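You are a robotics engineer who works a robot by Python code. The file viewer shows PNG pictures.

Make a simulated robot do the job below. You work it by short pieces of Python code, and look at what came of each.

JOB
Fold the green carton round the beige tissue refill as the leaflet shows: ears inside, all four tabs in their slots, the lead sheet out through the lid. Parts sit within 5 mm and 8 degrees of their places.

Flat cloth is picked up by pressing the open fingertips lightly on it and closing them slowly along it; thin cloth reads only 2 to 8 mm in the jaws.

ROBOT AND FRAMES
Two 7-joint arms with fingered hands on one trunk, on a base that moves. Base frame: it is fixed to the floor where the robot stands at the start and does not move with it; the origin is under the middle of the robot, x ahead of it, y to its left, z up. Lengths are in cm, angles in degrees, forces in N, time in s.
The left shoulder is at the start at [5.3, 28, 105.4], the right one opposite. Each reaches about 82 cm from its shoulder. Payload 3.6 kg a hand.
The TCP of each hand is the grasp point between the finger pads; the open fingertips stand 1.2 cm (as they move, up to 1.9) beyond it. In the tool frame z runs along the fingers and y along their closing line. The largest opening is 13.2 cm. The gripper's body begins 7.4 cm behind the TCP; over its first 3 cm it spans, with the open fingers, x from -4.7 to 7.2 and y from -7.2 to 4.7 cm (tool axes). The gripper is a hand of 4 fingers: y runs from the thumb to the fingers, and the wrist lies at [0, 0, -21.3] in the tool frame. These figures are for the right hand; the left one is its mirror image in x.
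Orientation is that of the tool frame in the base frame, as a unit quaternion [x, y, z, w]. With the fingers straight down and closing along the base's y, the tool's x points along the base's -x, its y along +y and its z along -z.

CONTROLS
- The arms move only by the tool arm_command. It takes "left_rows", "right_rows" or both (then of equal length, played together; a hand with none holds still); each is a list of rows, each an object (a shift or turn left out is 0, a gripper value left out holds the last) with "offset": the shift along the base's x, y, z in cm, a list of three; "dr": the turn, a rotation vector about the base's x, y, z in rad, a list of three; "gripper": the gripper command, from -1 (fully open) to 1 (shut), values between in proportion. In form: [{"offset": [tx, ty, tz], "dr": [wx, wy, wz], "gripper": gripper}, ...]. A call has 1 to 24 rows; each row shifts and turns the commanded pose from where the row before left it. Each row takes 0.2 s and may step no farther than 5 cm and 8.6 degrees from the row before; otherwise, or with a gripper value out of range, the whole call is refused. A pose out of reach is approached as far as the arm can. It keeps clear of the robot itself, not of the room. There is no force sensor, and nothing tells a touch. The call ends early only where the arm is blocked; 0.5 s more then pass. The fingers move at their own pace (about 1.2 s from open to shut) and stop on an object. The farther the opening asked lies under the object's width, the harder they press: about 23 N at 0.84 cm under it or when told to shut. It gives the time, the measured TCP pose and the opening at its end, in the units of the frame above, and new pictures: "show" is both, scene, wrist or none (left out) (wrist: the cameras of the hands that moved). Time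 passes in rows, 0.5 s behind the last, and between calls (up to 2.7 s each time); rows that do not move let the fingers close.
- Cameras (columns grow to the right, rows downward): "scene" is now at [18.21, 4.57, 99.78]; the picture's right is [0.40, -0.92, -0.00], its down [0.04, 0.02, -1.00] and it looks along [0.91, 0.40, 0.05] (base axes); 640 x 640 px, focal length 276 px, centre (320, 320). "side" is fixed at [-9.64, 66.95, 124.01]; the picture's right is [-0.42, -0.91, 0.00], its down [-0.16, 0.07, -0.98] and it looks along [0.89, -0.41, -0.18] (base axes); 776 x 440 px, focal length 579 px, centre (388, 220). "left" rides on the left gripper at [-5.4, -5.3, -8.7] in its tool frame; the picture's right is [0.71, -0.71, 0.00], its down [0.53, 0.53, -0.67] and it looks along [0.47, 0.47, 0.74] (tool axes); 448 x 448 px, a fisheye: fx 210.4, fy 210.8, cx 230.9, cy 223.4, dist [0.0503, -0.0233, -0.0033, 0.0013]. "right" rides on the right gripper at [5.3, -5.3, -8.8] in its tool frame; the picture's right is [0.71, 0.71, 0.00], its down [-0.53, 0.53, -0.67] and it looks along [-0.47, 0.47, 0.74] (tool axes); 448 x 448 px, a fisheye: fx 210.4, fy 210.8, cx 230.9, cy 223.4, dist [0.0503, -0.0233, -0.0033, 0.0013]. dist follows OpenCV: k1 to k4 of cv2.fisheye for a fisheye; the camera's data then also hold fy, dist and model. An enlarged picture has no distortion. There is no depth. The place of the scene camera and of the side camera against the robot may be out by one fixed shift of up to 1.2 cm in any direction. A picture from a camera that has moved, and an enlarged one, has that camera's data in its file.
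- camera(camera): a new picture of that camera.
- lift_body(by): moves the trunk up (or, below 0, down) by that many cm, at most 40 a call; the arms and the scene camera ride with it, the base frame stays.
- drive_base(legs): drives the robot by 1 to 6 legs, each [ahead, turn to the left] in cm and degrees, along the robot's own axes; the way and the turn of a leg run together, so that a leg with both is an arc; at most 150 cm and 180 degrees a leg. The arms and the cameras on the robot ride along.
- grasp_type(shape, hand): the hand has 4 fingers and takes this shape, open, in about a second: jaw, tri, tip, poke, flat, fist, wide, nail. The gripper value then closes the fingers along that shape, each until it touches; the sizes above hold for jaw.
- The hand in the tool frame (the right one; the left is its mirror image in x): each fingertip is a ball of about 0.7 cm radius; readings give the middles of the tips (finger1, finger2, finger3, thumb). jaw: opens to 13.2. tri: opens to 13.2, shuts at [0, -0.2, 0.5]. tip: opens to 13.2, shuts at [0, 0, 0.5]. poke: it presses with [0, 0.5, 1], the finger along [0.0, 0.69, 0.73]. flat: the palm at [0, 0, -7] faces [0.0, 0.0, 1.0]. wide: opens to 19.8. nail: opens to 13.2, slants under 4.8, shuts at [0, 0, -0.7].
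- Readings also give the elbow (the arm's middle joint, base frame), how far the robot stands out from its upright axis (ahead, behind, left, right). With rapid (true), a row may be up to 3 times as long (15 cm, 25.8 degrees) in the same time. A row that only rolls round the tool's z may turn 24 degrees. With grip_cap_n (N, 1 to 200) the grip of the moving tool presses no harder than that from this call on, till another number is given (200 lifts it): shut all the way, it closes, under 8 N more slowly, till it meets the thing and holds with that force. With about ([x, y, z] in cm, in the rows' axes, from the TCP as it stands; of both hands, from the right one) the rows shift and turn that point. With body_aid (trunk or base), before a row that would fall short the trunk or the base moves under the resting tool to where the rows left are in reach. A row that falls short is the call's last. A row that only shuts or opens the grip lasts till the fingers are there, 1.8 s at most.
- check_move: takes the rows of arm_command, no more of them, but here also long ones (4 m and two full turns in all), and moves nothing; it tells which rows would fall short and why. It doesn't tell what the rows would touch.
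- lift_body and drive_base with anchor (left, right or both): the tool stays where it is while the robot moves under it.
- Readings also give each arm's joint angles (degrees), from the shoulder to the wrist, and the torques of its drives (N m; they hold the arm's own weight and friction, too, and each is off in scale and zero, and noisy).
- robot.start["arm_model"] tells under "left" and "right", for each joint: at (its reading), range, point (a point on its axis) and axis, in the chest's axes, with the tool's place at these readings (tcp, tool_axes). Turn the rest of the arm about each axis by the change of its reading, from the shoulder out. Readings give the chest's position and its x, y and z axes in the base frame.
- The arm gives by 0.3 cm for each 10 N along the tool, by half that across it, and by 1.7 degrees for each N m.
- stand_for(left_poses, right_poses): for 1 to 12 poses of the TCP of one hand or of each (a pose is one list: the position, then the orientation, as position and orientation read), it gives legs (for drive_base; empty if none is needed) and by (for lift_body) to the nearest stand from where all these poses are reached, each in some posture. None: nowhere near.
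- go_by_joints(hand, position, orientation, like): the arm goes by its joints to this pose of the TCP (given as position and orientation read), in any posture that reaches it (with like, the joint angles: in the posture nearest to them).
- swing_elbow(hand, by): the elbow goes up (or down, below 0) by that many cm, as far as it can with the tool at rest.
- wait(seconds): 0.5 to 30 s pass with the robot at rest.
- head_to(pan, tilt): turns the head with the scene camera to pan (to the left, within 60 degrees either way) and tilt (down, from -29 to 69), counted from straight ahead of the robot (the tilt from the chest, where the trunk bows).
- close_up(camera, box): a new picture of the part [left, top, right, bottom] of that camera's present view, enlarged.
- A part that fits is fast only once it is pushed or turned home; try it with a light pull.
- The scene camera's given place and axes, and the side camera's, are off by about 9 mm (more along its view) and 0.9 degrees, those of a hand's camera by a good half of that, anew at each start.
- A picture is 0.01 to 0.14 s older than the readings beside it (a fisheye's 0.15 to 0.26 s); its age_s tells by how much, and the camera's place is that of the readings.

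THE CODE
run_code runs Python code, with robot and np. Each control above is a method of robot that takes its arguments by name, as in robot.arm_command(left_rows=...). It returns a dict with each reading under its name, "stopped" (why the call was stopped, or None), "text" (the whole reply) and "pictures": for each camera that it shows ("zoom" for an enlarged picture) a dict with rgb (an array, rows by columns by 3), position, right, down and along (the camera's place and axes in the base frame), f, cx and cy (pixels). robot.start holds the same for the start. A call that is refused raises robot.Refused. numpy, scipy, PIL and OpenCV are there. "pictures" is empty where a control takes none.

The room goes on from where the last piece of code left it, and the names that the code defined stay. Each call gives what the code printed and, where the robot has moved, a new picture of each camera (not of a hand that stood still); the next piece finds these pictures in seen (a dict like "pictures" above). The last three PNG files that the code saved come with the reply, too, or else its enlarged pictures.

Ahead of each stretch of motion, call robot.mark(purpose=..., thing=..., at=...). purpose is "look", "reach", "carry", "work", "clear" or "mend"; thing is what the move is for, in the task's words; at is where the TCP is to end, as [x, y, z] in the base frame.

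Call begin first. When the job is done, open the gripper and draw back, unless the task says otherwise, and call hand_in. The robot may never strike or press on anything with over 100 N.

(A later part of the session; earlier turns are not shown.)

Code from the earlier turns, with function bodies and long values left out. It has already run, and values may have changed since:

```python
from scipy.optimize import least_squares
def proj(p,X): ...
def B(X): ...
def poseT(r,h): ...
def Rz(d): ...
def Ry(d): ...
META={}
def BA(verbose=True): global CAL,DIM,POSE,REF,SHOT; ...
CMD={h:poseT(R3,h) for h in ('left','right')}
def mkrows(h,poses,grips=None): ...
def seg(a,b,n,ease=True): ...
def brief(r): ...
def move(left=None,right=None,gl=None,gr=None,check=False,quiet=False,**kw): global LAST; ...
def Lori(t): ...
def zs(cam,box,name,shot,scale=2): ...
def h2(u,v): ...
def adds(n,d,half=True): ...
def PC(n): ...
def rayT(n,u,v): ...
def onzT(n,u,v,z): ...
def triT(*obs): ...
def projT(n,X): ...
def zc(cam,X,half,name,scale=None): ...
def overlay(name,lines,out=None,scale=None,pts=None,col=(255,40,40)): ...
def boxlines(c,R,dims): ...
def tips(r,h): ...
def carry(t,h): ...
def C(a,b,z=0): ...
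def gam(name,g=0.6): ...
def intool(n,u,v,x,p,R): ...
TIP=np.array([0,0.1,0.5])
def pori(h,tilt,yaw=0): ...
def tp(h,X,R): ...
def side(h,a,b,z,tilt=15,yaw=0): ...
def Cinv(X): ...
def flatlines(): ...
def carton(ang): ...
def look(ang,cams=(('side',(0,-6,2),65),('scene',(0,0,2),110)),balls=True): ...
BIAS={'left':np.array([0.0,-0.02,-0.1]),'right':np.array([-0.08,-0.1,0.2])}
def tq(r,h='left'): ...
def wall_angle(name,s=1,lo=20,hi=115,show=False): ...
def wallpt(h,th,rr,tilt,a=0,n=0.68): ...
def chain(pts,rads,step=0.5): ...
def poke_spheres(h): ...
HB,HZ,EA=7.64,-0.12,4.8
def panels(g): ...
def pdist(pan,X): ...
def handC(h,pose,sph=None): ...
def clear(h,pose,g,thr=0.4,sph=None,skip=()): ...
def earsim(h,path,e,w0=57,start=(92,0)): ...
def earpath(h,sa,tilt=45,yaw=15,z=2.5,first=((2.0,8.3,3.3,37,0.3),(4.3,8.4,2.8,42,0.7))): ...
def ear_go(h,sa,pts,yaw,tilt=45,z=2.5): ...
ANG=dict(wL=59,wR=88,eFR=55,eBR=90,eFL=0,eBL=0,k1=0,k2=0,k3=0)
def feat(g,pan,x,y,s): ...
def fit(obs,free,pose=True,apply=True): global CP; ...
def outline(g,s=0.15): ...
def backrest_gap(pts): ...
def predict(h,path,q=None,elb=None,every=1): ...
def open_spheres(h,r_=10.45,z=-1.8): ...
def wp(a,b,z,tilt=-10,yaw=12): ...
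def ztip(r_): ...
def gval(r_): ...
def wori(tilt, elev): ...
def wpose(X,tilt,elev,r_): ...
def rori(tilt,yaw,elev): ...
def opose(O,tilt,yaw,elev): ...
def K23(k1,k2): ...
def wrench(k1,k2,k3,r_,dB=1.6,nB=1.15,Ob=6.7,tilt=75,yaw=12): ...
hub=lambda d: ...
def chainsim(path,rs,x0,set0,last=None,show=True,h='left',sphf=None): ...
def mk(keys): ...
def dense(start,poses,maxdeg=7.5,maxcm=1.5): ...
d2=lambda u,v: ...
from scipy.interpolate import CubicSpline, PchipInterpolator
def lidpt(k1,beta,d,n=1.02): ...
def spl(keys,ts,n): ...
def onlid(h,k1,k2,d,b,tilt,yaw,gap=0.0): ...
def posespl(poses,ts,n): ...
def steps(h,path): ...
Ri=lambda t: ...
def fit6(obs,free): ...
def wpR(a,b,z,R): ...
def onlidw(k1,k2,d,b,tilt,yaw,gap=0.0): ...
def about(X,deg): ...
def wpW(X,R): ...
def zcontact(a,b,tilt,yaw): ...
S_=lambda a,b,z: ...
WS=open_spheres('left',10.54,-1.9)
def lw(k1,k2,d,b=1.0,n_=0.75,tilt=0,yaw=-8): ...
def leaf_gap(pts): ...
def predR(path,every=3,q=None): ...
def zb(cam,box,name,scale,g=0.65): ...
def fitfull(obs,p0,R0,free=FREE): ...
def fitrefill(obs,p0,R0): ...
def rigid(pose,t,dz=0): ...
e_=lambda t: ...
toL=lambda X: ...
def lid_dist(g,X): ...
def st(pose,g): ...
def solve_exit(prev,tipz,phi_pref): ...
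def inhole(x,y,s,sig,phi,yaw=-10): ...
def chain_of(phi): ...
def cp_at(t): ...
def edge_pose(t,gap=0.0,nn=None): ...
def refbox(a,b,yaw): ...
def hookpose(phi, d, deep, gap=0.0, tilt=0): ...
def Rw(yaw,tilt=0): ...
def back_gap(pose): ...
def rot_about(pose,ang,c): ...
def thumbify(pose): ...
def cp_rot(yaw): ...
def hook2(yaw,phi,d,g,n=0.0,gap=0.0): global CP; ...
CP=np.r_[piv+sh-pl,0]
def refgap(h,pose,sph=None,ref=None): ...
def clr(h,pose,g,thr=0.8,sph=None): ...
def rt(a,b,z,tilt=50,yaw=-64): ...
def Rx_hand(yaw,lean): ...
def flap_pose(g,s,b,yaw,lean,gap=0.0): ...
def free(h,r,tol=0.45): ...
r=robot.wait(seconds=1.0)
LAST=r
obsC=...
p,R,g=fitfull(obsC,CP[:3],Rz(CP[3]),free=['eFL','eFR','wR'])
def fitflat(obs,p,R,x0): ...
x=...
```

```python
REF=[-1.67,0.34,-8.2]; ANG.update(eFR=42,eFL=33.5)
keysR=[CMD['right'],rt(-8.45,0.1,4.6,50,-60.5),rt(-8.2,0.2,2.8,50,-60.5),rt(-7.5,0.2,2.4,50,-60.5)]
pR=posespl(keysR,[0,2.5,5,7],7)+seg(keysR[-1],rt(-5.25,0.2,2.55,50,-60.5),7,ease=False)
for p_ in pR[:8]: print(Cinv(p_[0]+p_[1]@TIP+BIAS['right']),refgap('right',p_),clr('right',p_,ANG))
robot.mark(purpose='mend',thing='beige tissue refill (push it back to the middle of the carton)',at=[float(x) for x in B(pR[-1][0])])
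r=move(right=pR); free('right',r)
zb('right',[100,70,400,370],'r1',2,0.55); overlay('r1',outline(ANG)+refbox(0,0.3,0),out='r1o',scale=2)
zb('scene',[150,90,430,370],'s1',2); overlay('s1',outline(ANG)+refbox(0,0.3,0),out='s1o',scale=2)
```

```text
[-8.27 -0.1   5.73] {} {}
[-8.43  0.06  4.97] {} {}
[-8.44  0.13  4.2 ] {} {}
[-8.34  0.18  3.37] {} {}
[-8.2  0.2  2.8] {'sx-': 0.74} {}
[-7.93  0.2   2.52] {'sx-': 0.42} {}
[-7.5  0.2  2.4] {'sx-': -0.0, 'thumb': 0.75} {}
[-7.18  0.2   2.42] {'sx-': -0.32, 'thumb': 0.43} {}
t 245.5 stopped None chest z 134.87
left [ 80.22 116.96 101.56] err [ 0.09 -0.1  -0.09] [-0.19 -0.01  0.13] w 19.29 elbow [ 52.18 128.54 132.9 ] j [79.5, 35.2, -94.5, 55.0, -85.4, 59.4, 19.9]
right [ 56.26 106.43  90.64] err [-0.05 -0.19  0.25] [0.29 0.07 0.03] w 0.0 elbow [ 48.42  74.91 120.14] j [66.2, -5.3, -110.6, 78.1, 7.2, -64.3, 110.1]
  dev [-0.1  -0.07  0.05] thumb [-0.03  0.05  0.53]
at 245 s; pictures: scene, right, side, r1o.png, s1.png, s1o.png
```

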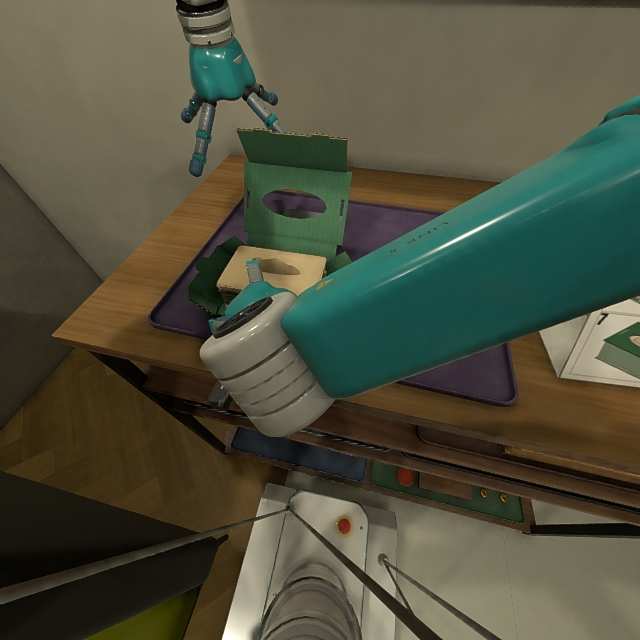

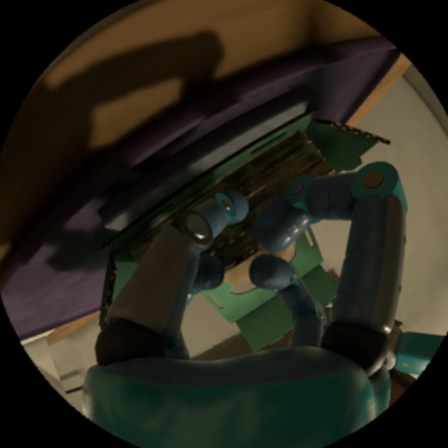

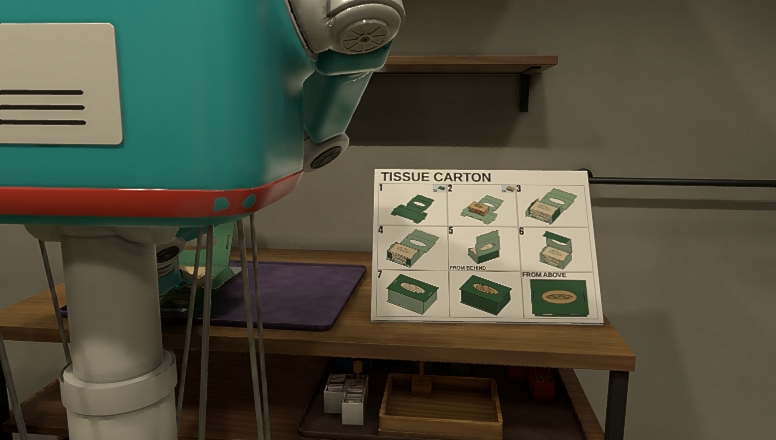

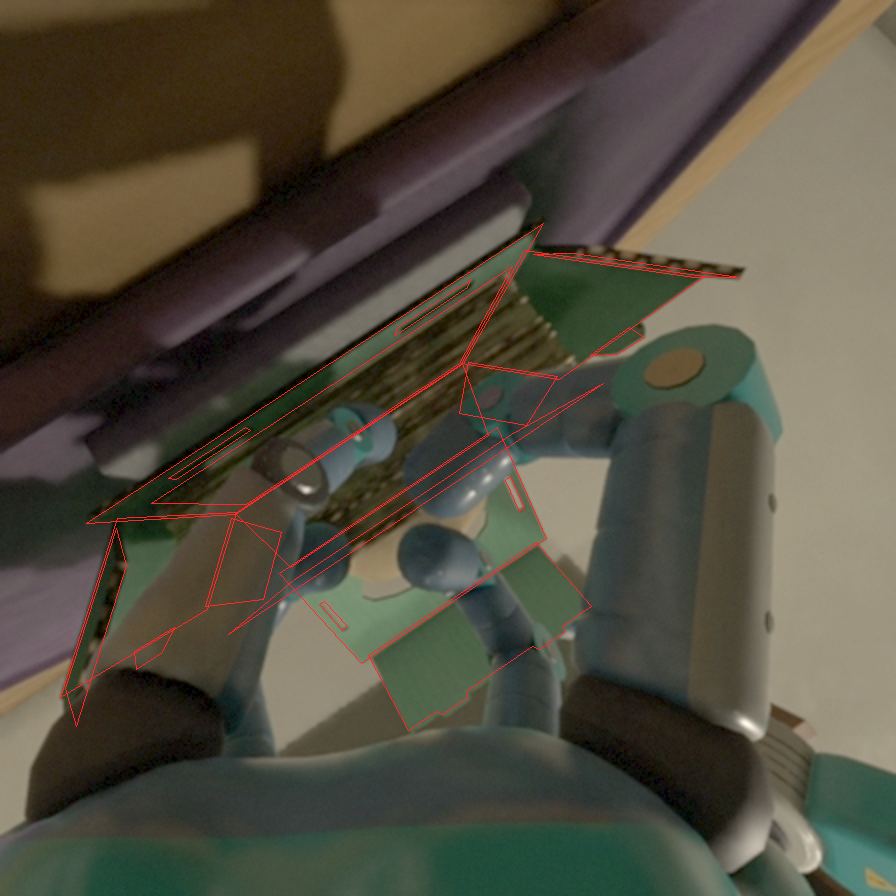

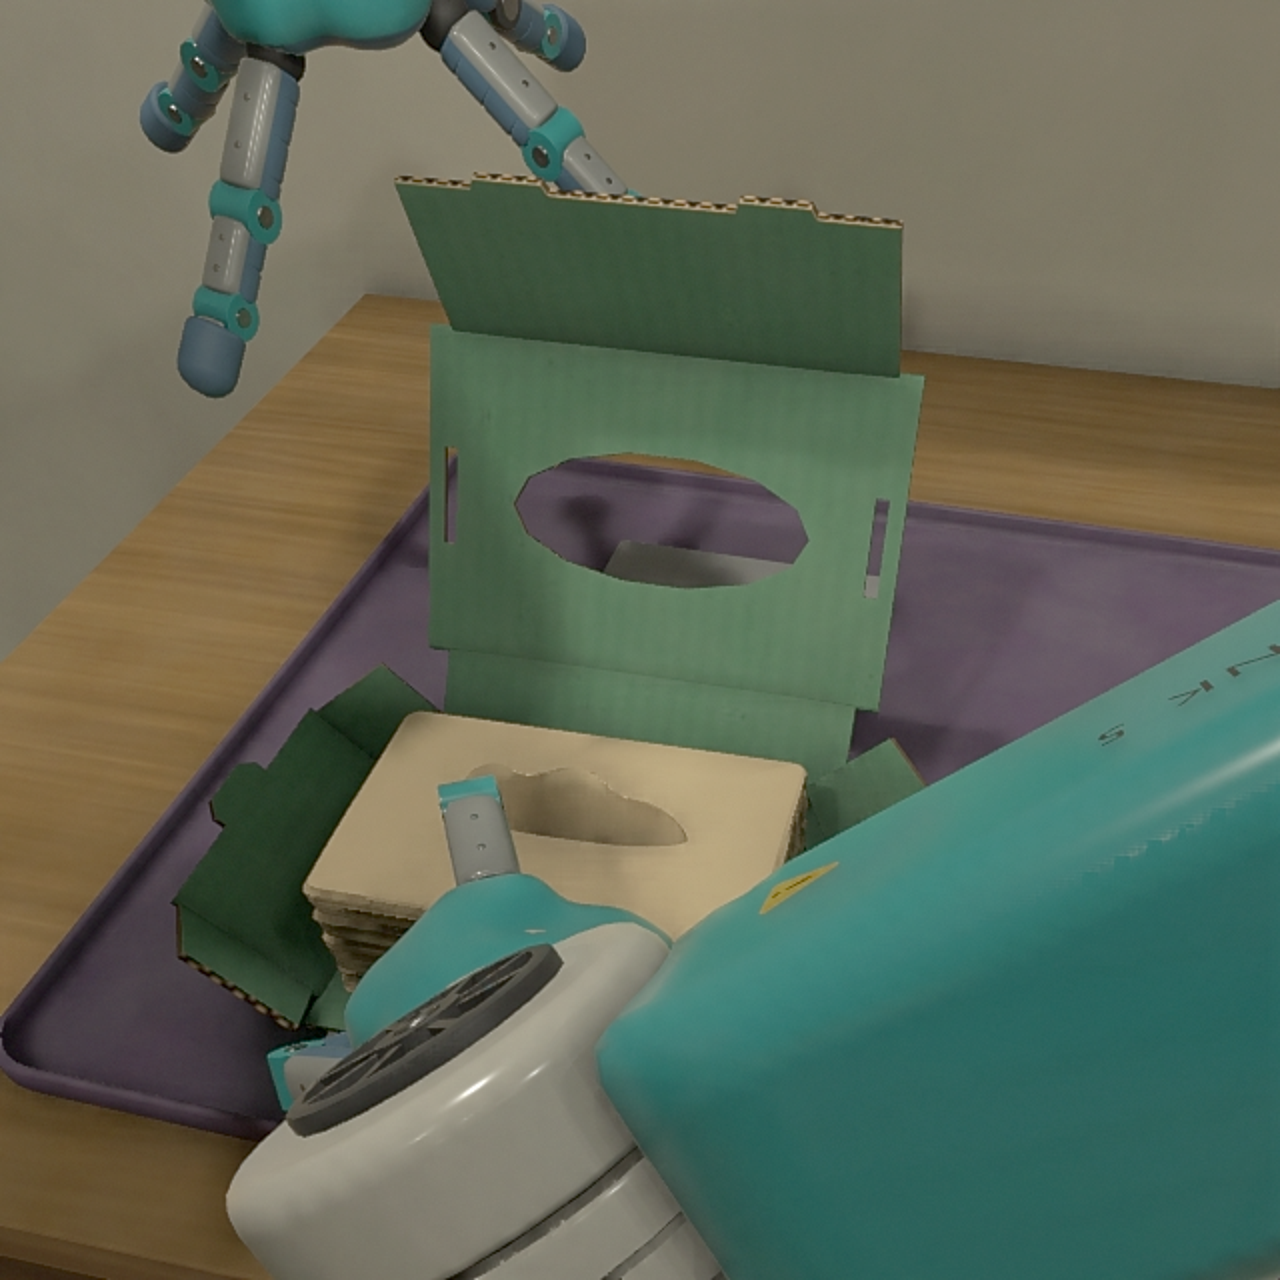

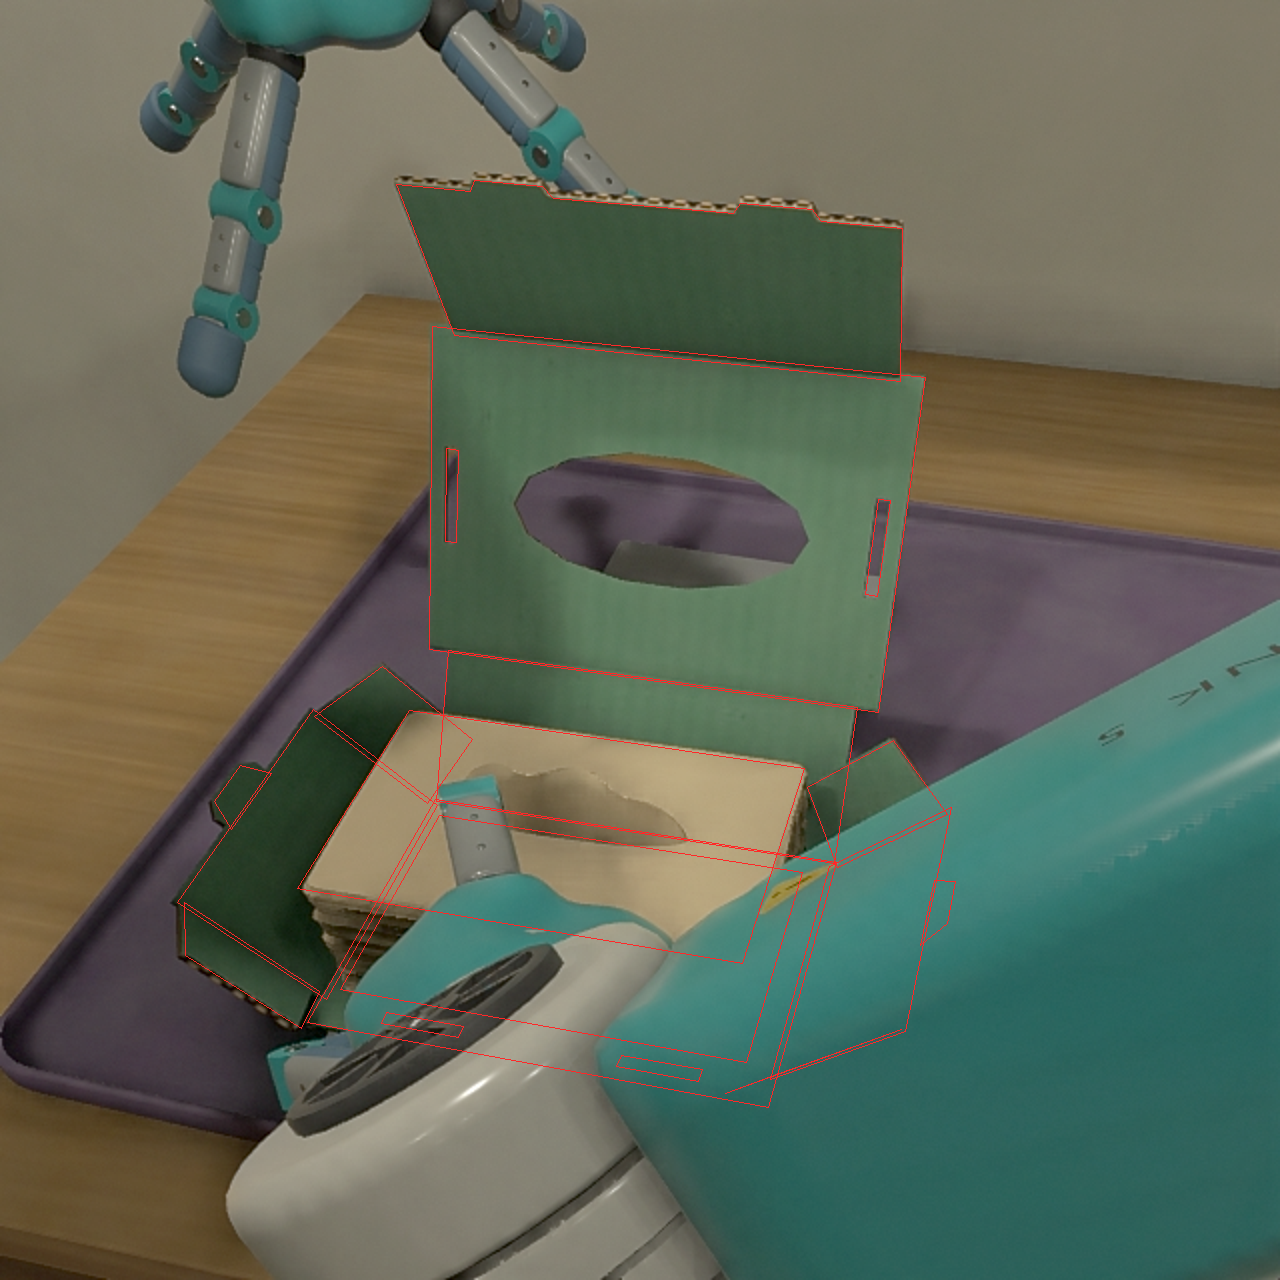

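```python
REF=[-0.1,0.25,0.5]
from scipy.optimize import brentq
CAPX=np.array([10.55,0,-2.1])
def chain_state(lam,psi,lean,s0=0.95,ref=[None]):
    def geo(k1,k3):
        K2,K3=K23(k1,lam-k1); fa=lam+k3; rel=(fa-110.6)+(lean+10); s=s0-0.85*np.radians(rel)
        if s>0: nu=fa-90
        else: nu=fa-90-np.degrees(-s/0.85); s=0
        t=np.radians(fa); n_=np.array([np.cos(np.radians(nu)),np.sin(np.radians(nu))])
        Pc=K3+s*np.array([np.cos(t),np.sin(t)])+0.15*n_
        return K2,K3,Pc,Pc+0.85*n_,nu,s
    F=-np.array([np.cos(np.radians(psi)),np.sin(np.radians(psi))]); cr=lambda r_:r_[0]*F[1]-r_[1]*F[0]
    t1=lambda k:min(k-37,47)+20*np.clip((k-52)/36,0,1.2); t2=lambda k:min(k+1,47)
    def f(k1):
        K2,K3,Pc,_,_,_=geo(k1,52); return t1(k1)*cr(Pc-K2)-t2(lam-k1)*cr(Pc-[5.2,HZ])
    k1=max(brentq(f,38,min(lam+0.9,95)),49.1); K2,K3,Pc,ball,nu,s=geo(k1,52); Fm=t2(lam-k1)/cr(Pc-K2)
    return k1,ball,nu,s,Fm*-F
lams=[58.6,70,85,100,115,130,142,152]; psis=[35,48,60,68,73,76,76,75]; leans=[-10,-9,-7.5,-6,-4,-2,-1,0]
for l_,p_,e_ in zip(lams,psis,leans):
    k1,ball,nu,s,F=chain_state(l_,p_,e_); print(l_,'k1 %.0f k2 %.0f'%(k1,l_-k1),ball,'nu %.0f s %.2f'%(nu,s),F)
fps=PchipInterpolator(lams,psis); fle=PchipInterpolator(lams,leans)
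def lidstep(lam,b=0.1,off=0.0):
    k1,ball,nu,s,F=chain_state(lam,float(fps(lam)),float(fle(lam))); Rh=Rx_hand(-15,float(fle(lam)))
    ball=ball+off*np.array([np.cos(np.radians(nu)),np.sin(np.radians(nu))])
    return (C(ball[0],b,ball[1])-Rh@CAPX-BIAS['left'],Rh),dict(ANG,k1=k1,k2=lam-k1,k3=52)
for l_ in lams:
    ps,g=lidstep(l_); print(l_,ps[0],clr('left',ps,g,1.5,WS),clr('right',CMD['right'],g,2.0))
predict('left',[lidstep(l_)[0] for l_ in lams],every=2)
```

```text
58.6 k1 50 k2 9 [14.78 14.19] nu 21 s 0.95 [1.61 1.13]
70 k1 54 k2 16 [12.4  15.31] nu 32 s 0.77 [2.41 2.68]
85 k1 59 k2 26 [ 9.22 16.06] nu 47 s 0.52 [2.74 4.75]
100 k1 64 k2 36 [ 5.99 16.1 ] nu 62 s 0.28 [2.37 5.87]
115 k1 71 k2 44 [ 2.83 15.47] nu 77 s 0.02 [1.9  6.21]
130 k1 71 k2 59 [ 0.56 14.01] nu 77 s 0.00 [1.35 5.42]
142 k1 71 k2 71 [-0.96 12.45] nu 76 s 0.00 [1.2 4.8]
152 k1 72 k2 80 [-1.98 10.95] nu 75 s 0.00 [1.2  4.48]
58.6 [ 79.84 117.19 100.28] {'fx+-lid': 0.46, 'fx+-flap': -0.01} {}
70 [ 77.43 117.17 101.34] {'fx+-lid': 0.35, 'fx+-flap': -0.0} {}
85 [ 74.2  117.15 102.01] {'fx+-lid': 0.2, 'fx+-flap': 0.0} {}
100 [ 70.93 117.12 101.97] {'fx+-lid': 0.09, 'fx+-flap': 0.01} {}
115 [ 67.71 117.1  101.25] {'fx+-lid': 0.02, 'fx+-flap': 0.01} {}
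130 [ 65.36 117.08  99.69] {'fx+-lid': 0.0, 'fx+-flap': 0.02} {'top-flap': 1.99}
142 [ 63.81 117.07  98.08] {'fx+-lid': -0.0, 'fx+-flap': 0.03} {'top-flap': -0.8}
152 [ 62.75 117.06  96.53] {'fx+-lid': 0.0, 'fx+-flap': 0.05} {'top-lid': 1.85, 'sx--flap': 0.08, 'palm-flap': 1.78, 'top-flap': -0.72}
0 [ 78.  35. -95.  54. -86.  58.  20.] elbow [ 51.97 128.68 132.23] err 0.0 gap 19.2
2 [ 81.  44. -97.  76. -89.  59.  32.] elbow [ 50.56 133.08 135.29] err 0.0 gap 19.9
4 [ 81.  50. -99.  91. -92.  59.  42.] elbow [ 49.08 135.89 136.28] err 0.0 gap 20.1
6 [  78.   51. -101.   96.  -95.   57.   46.] elbow [ 48.63 136.52 134.87] err 0.0 gap 19.7
7 [  76.   50. -102.   96.  -96.   56.   46.] elbow [ 48.6  136.46 133.98] err 0.0 gap 19.5
at 245 s; pictures: none, as the robot has not moved
```

```python
pL=seg(CMD['left'],lidstep(58.6,off=0.35)[0],2)+[lidstep(l_)[0] for l_ in (59.5,62,66,71,76,81,86,91,96,100)]
print(steps('left',pL))
robot.mark(purpose='work',thing='green carton: back wall and lid',at=[float(x) for x in B(lidstep(152)[0][0])])
r=move(left=pL); g=lidstep(100)[1]; print(r['left_fingertips'])
zb('scene',[130,80,420,370],'s1',2); overlay('s1',outline(g)+refbox(*REF),out='s1o',scale=2)
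zb('left',[130,220,310,400],'l1',2,0.55)
```

```text
[1.1 0.5]
t 249.2 stopped None chest z 134.87
left [ 70.84 117.04 102.04] err [-0.09 -0.08  0.07] [ 0.12 -0.03 -0.05] w 19.57 elbow [ 49.61 134.95 136.12] j [81.3, 48.4, -98.1, 85.3, -91.3, 59.4, 38.2]
right [ 56.24 106.42  90.66] err [-0.08 -0.21  0.27] [0.31 0.12 0.14] w 0.0 elbow [ 48.43  74.97 120.17] j [66.2, -5.2, -110.6, 78.3, 7.1, -64.4, 110.1]
[[-10.41, -0.08, -1.82], [-0.05, 10.4, -1.77], [10.52, -0.02, -1.92], [0.01, -10.46, -1.91]]
at 249 s; pictures: scene, left, side, s1.png, s1o.png, l1.png
```

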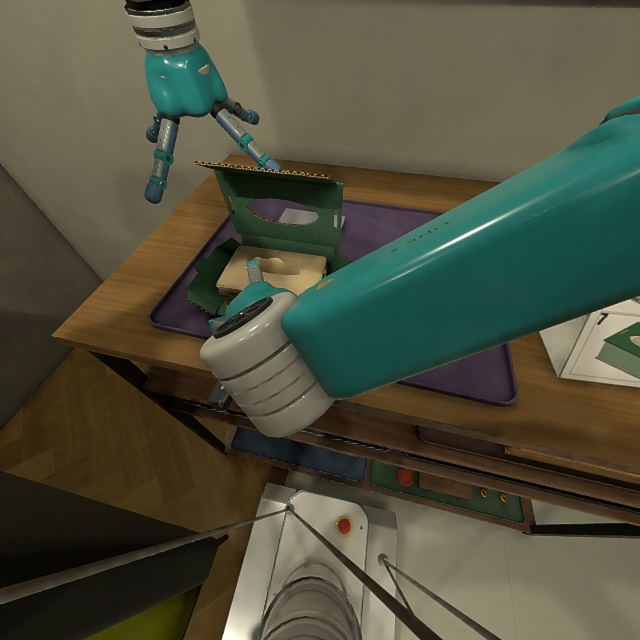

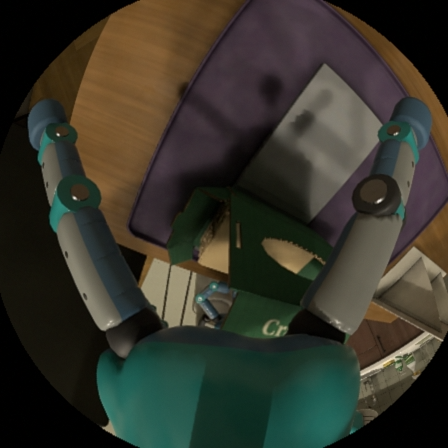

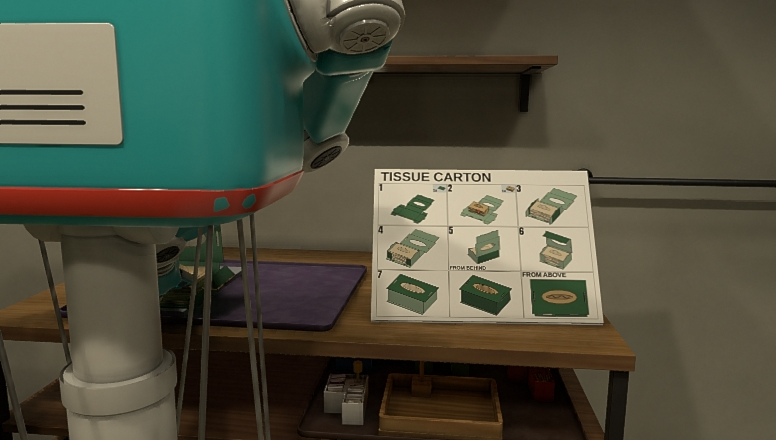

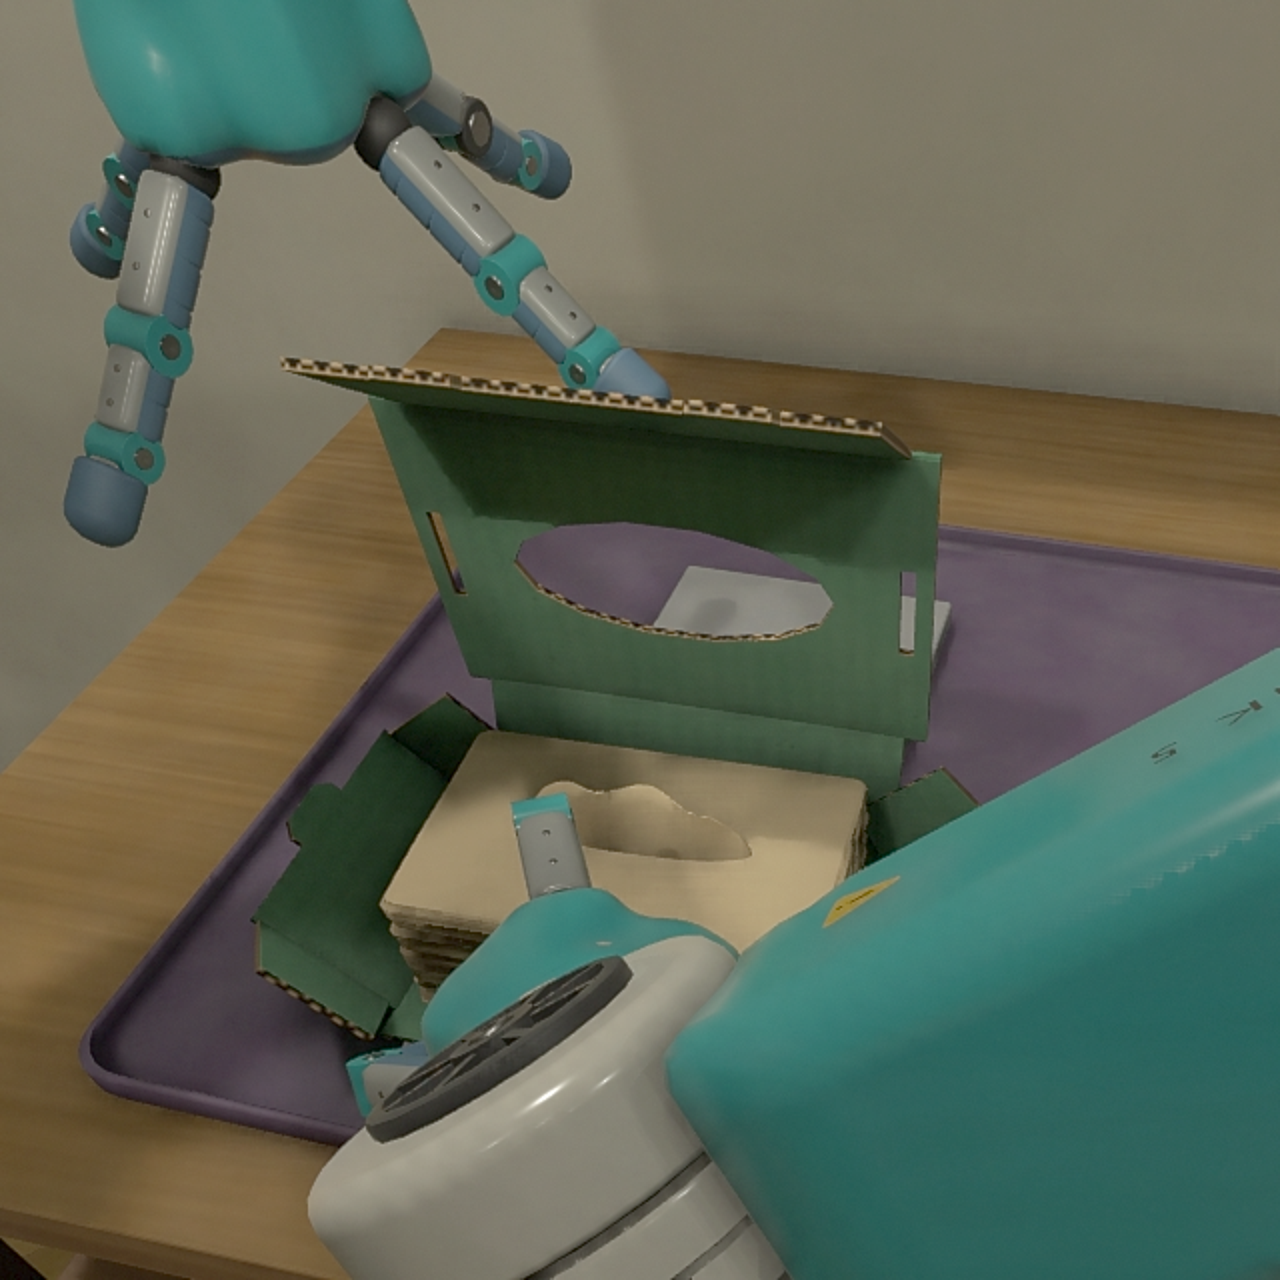

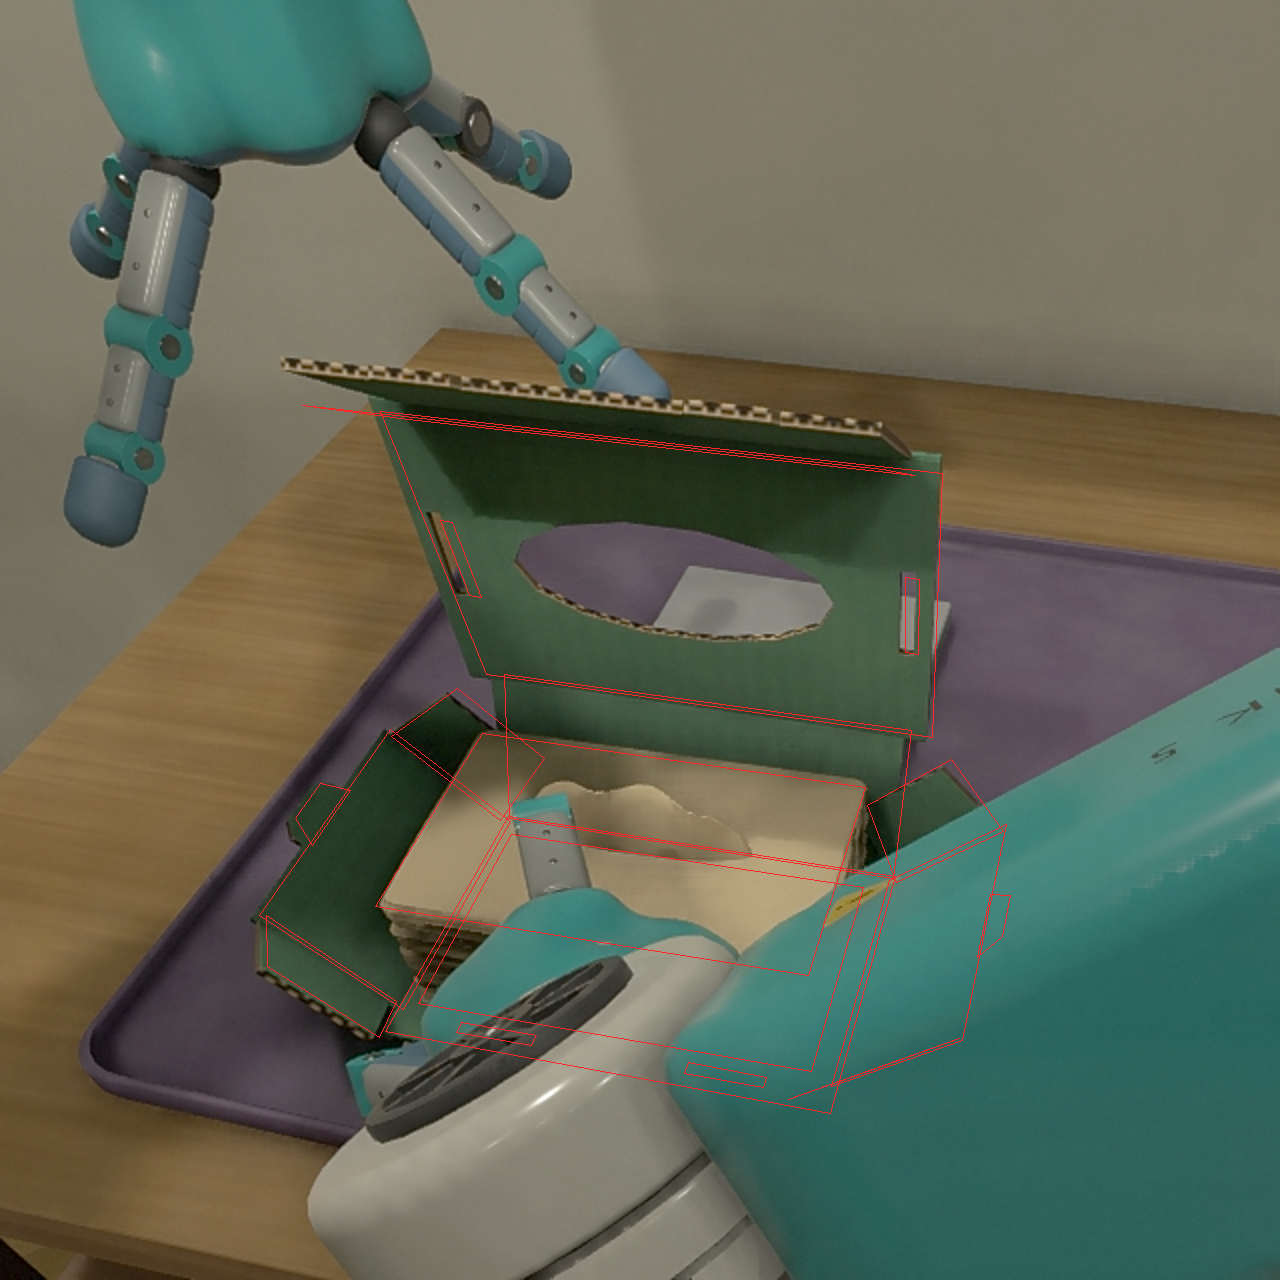

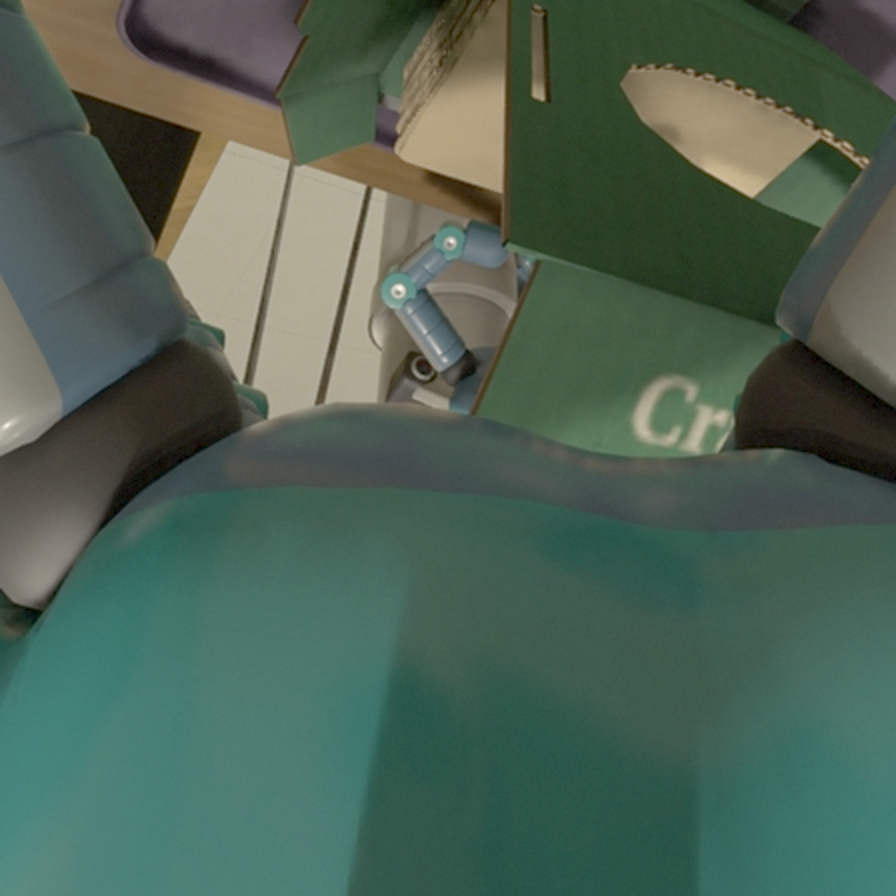

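```python
ANG.update(k1=66,k2=32,k3=50)
obs=[('s1','lid',10.47,-8.42,0.15,941,457),('s1','lid',10.47,8.42,0.15,369,399),('s1','lid',-0.05,8.42,0.15,471,676),('s1','lid',-0.05,-8.42,0.15,924,741),('s1','lid',6.76,-7.84,0.15,916,573),('s1','lid',6.76,7.84,0.15,428,513),('s1','lid',3.75,-7.41,0.15,899,654),
('s1','flap',5.39,-7.62,0.15,878,435),('s1','flap',5.39,7.62,0.15,284,370),('s1','wL',-4.86,5.38,0.15,256,918),('s1','wL',4.86,5.38,0.15,387,733),('s1','eBL',3.0,4.5,0.15,448,698),('s1','eFL',3.0,4.5,0.15,262,968),('s1','eBR',3.0,4.5,0.15,941,773),('s1','base',-5.91,7.72,0.15,381,1034)]
p,R,g=fitfull(obs,CP[:3],Rz(CP[3]),free=['k1','k2','k3','wL','eBL','eBR'])
fit(obs,['k1','k2','k3','wL','eBL','eBR'])
def ballL():
    p,R=poseT(LAST,'left'); return Cinv(p+R@(np.array(LAST['left_fingertips'][2])+[0.05,0,-0.18]))
bl=ballL(); ps=panels(ANG); print('ball',bl,'flap',(bl-ps['flap'][0])@ps['flap'][1],'lid',(bl-ps['lid'][0])@ps['lid'][1],K23(ANG['k1'],ANG['k2']))
zb('left',[180,120,448,388],'l1',2,0.55); overlay('l1',outline(ANG),out='l1o',scale=2,pts=[(C(*bl),0.85)])
overlay('s1',outline(ANG)+refbox(*REF),out='s1o',scale=2,pts=[(C(*bl),0.85)])
zb('side',[130,170,290,310],'d1',1,0.6); overlay('d1',outline(ANG),out='d1o',scale=2,pts=[(C(*bl),0.85)])
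```

```text
[ 61.86 106.61  87.89] yaw,pitch,roll [ 0.2 -0.6 -0.2] {'k1': 73.1, 'k2': 22.7, 'k3': 51.4, 'wL': 43.9, 'eBL': 75.2, 'eBR': 78.2} [1.  0.8 2.1 2.  0.3 0.5 1.2 0.9 0.7 0.5 1.7 0.1 1.1 1.8 1.5]
pose [ 61.96 106.66  87.8    0.61] {'k1': 74.2, 'k2': 21.5, 'k3': 51.8, 'wL': 43.5, 'eBL': 73.4, 'eBR': 78.3} res [1.5 0.5 3.  1.9 0.9 1.2 0.7 1.7 2.  0.4 1.1 0.3 0.2 2.6 1.9]
ball [ 6.03  0.08 16.02] flap [-0.04  0.08 -0.62] lid [10.86  0.08 -0.42] (array([6.7 , 5.17]), array([ 5.66, 15.52]))
at 249 s; pictures: s1o.png, d1.png, d1o.png
```

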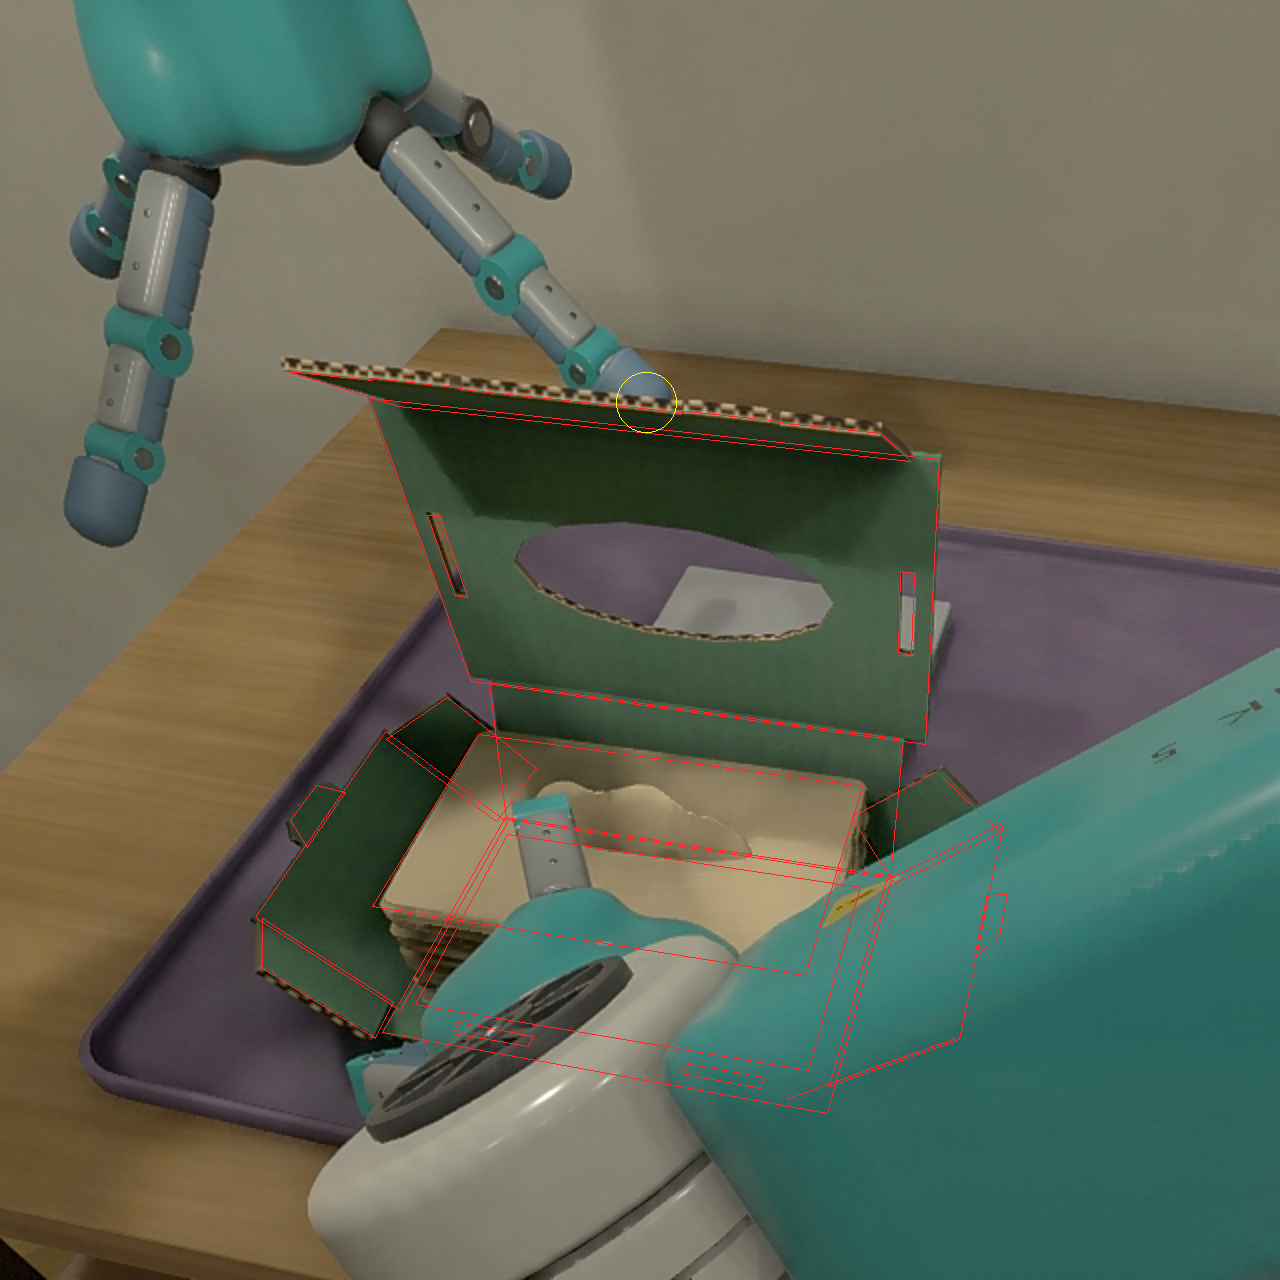

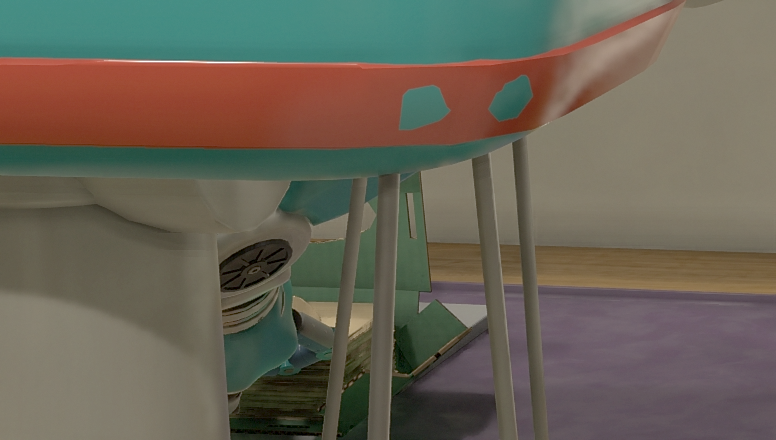

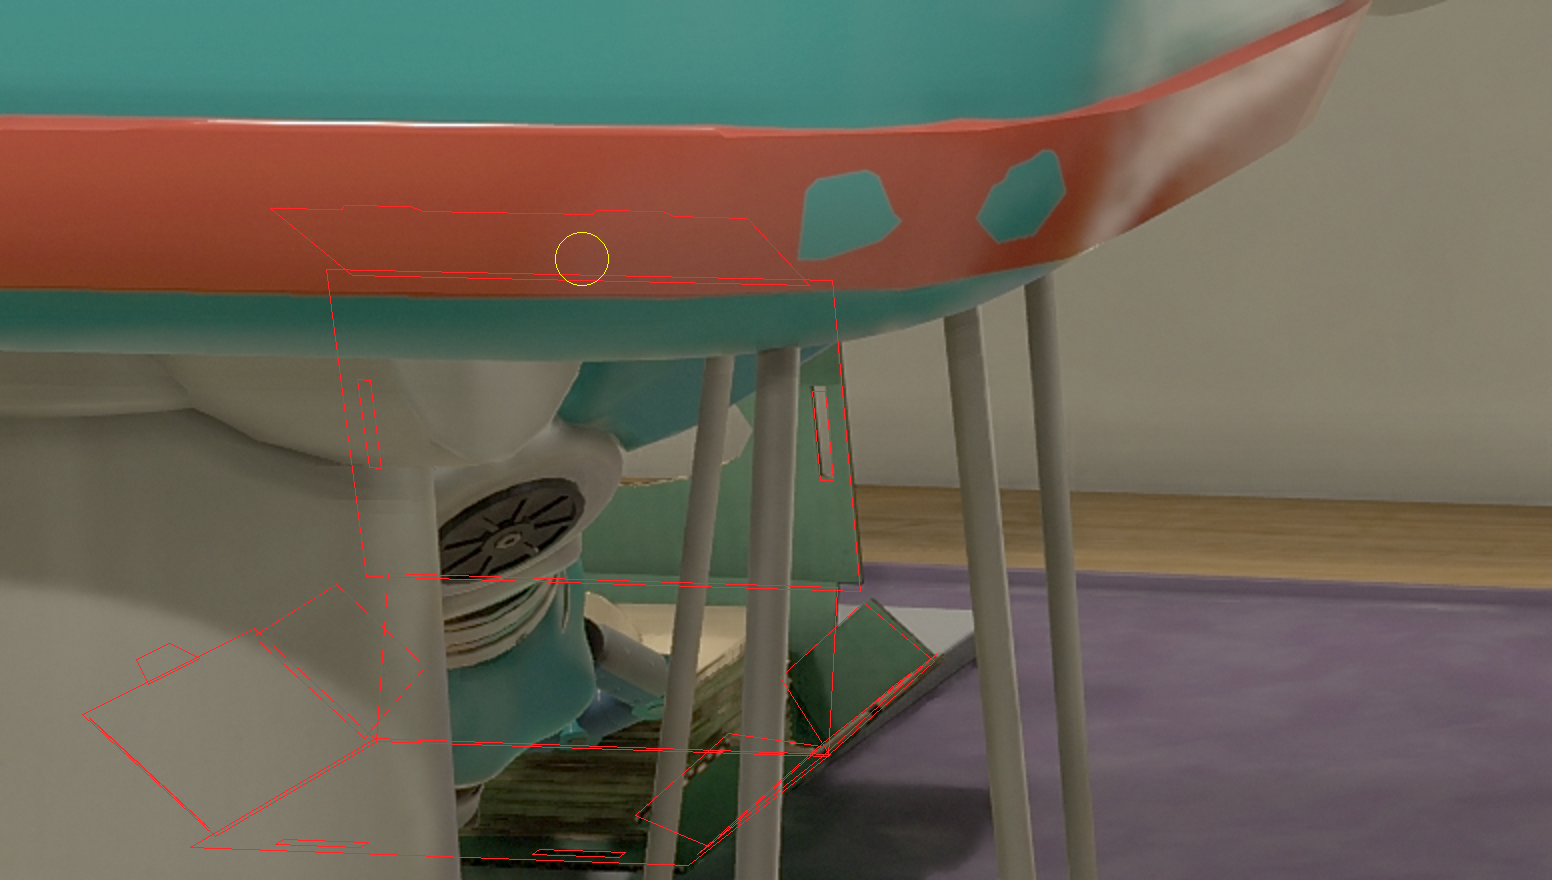

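```python
offb=bl[[0,2]]-K23(ANG['k1'],ANG['k2'])[1]; print(offb)
Lnow=CMD['left']; ball_cmd=Cinv(Lnow[0]+BIAS['left']+Lnow[1]@CAPX); corr_=ball_cmd-bl; print(corr_)
fk1=PchipInterpolator([95.7,115,130,142,152],[74.2,74,75,76,77]); G2=dict(ANG)
def lidstep2(lam):
    k1=float(fk1(lam)); K3=K23(k1,lam-k1)[1]+offb; Rh=Rx_hand(-15,-6)
    return (C(*(np.array([K3[0],bl[1],K3[1]])+corr_))-Rh@CAPX-BIAS['left'],Rh),dict(G2,k1=k1,k2=lam-k1)
lamseq=[99,104,110,115,119,122,125,128,131,135,139,143,147,150,152,152,152,152,152,152]
pL=[lidstep2(l_)[0] for l_ in lamseq]; gs=[lidstep2(l_)[1] for l_ in lamseq]
aT,zT=lidpt(77,28,2.9,0.85+1.3); print(aT,zT)
keysR=[CMD['right'],rt(-7.0,-0.6,2.9,49,-59),rt(-11,-6.5,6.5,42,-45),rt(-7,-13.0,12.0,30,-25),rt(2,-9.5,12.5,20,-8),rt(aT,-4.2,zT,15,0)]
pR=[CMD['right']]*3+posespl(keysR,[0,2,6,10,14,17],17)
print(steps('left',pL),steps('right',pR))
def hh(pl_,pr_,sl=None,sr=None):
    Xl=handC('left',pl_,sl); Xr=handC('right',pr_,sr); return round(float((np.linalg.norm(Xl[0][:,None]-Xr[0][None],axis=2)-Xl[1][:,None]-Xr[1][None]).min()),1)
for l_,a_,b_,g in zip(lamseq,pL,pR,gs): print(l_,Cinv(b_[0]),clr('right',b_,g,1.6),hh(a_,b_,WS),clr('left',a_,g,1.5,WS).keys())
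predR(pR,every=4); move(left=pL,right=pR,check=True)
```

```text
[0.37 0.5 ]
[ 0.   -0.09  0.08]
4.886046639590034 8.49884021304457
[1.1 0.2] [2.9 6.2]
99 [-5.65  0.02  2.59] {} 10.5 dict_keys(['fx+-lid', 'fx+-flap'])
104 [-5.65  0.02  2.59] {} 9.6 dict_keys(['fx+-lid', 'fx+-flap'])
110 [-5.65  0.02  2.59] {} 8.6 dict_keys(['fx+-lid', 'fx+-flap'])
115 [-6.52 -0.2   2.7 ] {} 8.3 dict_keys(['fx+-lid', 'fx+-flap'])
119 [-7.43 -0.71  2.95] {} 8.2 dict_keys(['fx+-lid', 'fx+-flap'])
122 [-8.56 -1.66  3.47] {} 8.4 dict_keys(['fx+-lid', 'fx+-flap'])
125 [-9.84 -3.18  4.37] {} 8.9 dict_keys(['fx+-lid', 'fx+-flap'])
128 [-10.89  -4.96   5.47] {} 9.6 dict_keys(['fx+-lid', 'fx+-flap'])
131 [-11.34  -6.67   6.6 ] {} 10.0 dict_keys(['fx+-lid', 'fx+-flap'])
135 [-10.97  -8.56   8.05] {} 10.2 dict_keys(['fx+-lid', 'fx+-flap'])
139 [ -9.99 -10.7    9.82] {} 10.7 dict_keys(['fx+-lid', 'fx+-flap'])
143 [ -8.65 -12.45  11.38] {} 11.4 dict_keys(['fx+-lid', 'fx+-flap'])
147 [ -7.19 -13.18  12.18] {} 11.5 dict_keys(['fx+-lid', 'fx+-flap'])
150 [ -5.21 -12.87  12.41] {} 10.7 dict_keys(['fx+-lid', 'fx+-flap'])
152 [ -2.58 -12.03  12.59] {} 9.7 dict_keys(['fx+-lid', 'fx+-flap'])
152 [  0.01 -10.88  12.7 ] {} 9.0 dict_keys(['fx+-lid', 'fx+-flap'])
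152 [ 1.91 -9.64 12.74] {} 8.6 dict_keys(['fx+-lid', 'fx+-flap'])
152 [ 3.17 -8.2  12.14] {} 7.8 dict_keys(['fx+-lid', 'fx+-flap'])
152 [ 4.19 -6.38 10.66] {} 6.3 dict_keys(['fx+-lid', 'fx+-flap'])
152 [ 4.84 -4.31  8.76] {'thumb-lid': 1.15} 4.3 dict_keys(['fx+-lid', 'fx+-flap'])
0 [  66.   -6. -111.   77.    7.  -64.  110.] elbow [ 48.13  75.09 120.05] err 0.0 leaf 21.8
4 [  66.   -4. -111.   82.    7.  -66.  110.] elbow [ 48.64  74.37 120.36] err 0.0 leaf 21.3
8 [  76.   10. -114.  107.   11.  -62.  105.] elbow [ 52.94  68.74 126.03] err 0.0 leaf 19.9
12 [  99.   22. -123.  113.   28.  -28.   90.] elbow [ 54.88  65.84 140.77] err 0.0 leaf 22.7
16 [ 116.   -1. -147.   79.   29.   18.  100.] elbow [ 50.53  79.12 144.34] err 0.0 leaf 24.1
19 [ 100.  -12. -147.   45.   -0.   38.  121.] elbow [ 49.91  81.45 134.74] err 0.0 leaf 27.0
every row is in reach
left fingertips at the last pose, as now bent (base frame): [[119.6, 77.6, 98.7], [104.9, 77.4, 97.4], [104.9, 62.7, 98.2], [119.7, 62.8, 99.6]]
right fingertips at the last pose, as now bent (base frame): [[107.1, 55.5, 99.4], [109.7, 56.2, 99.9], [110.5, 53.6, 99.3], [109.1, 55.3, 96.3]]
at 249 s; pictures: scene, side
```

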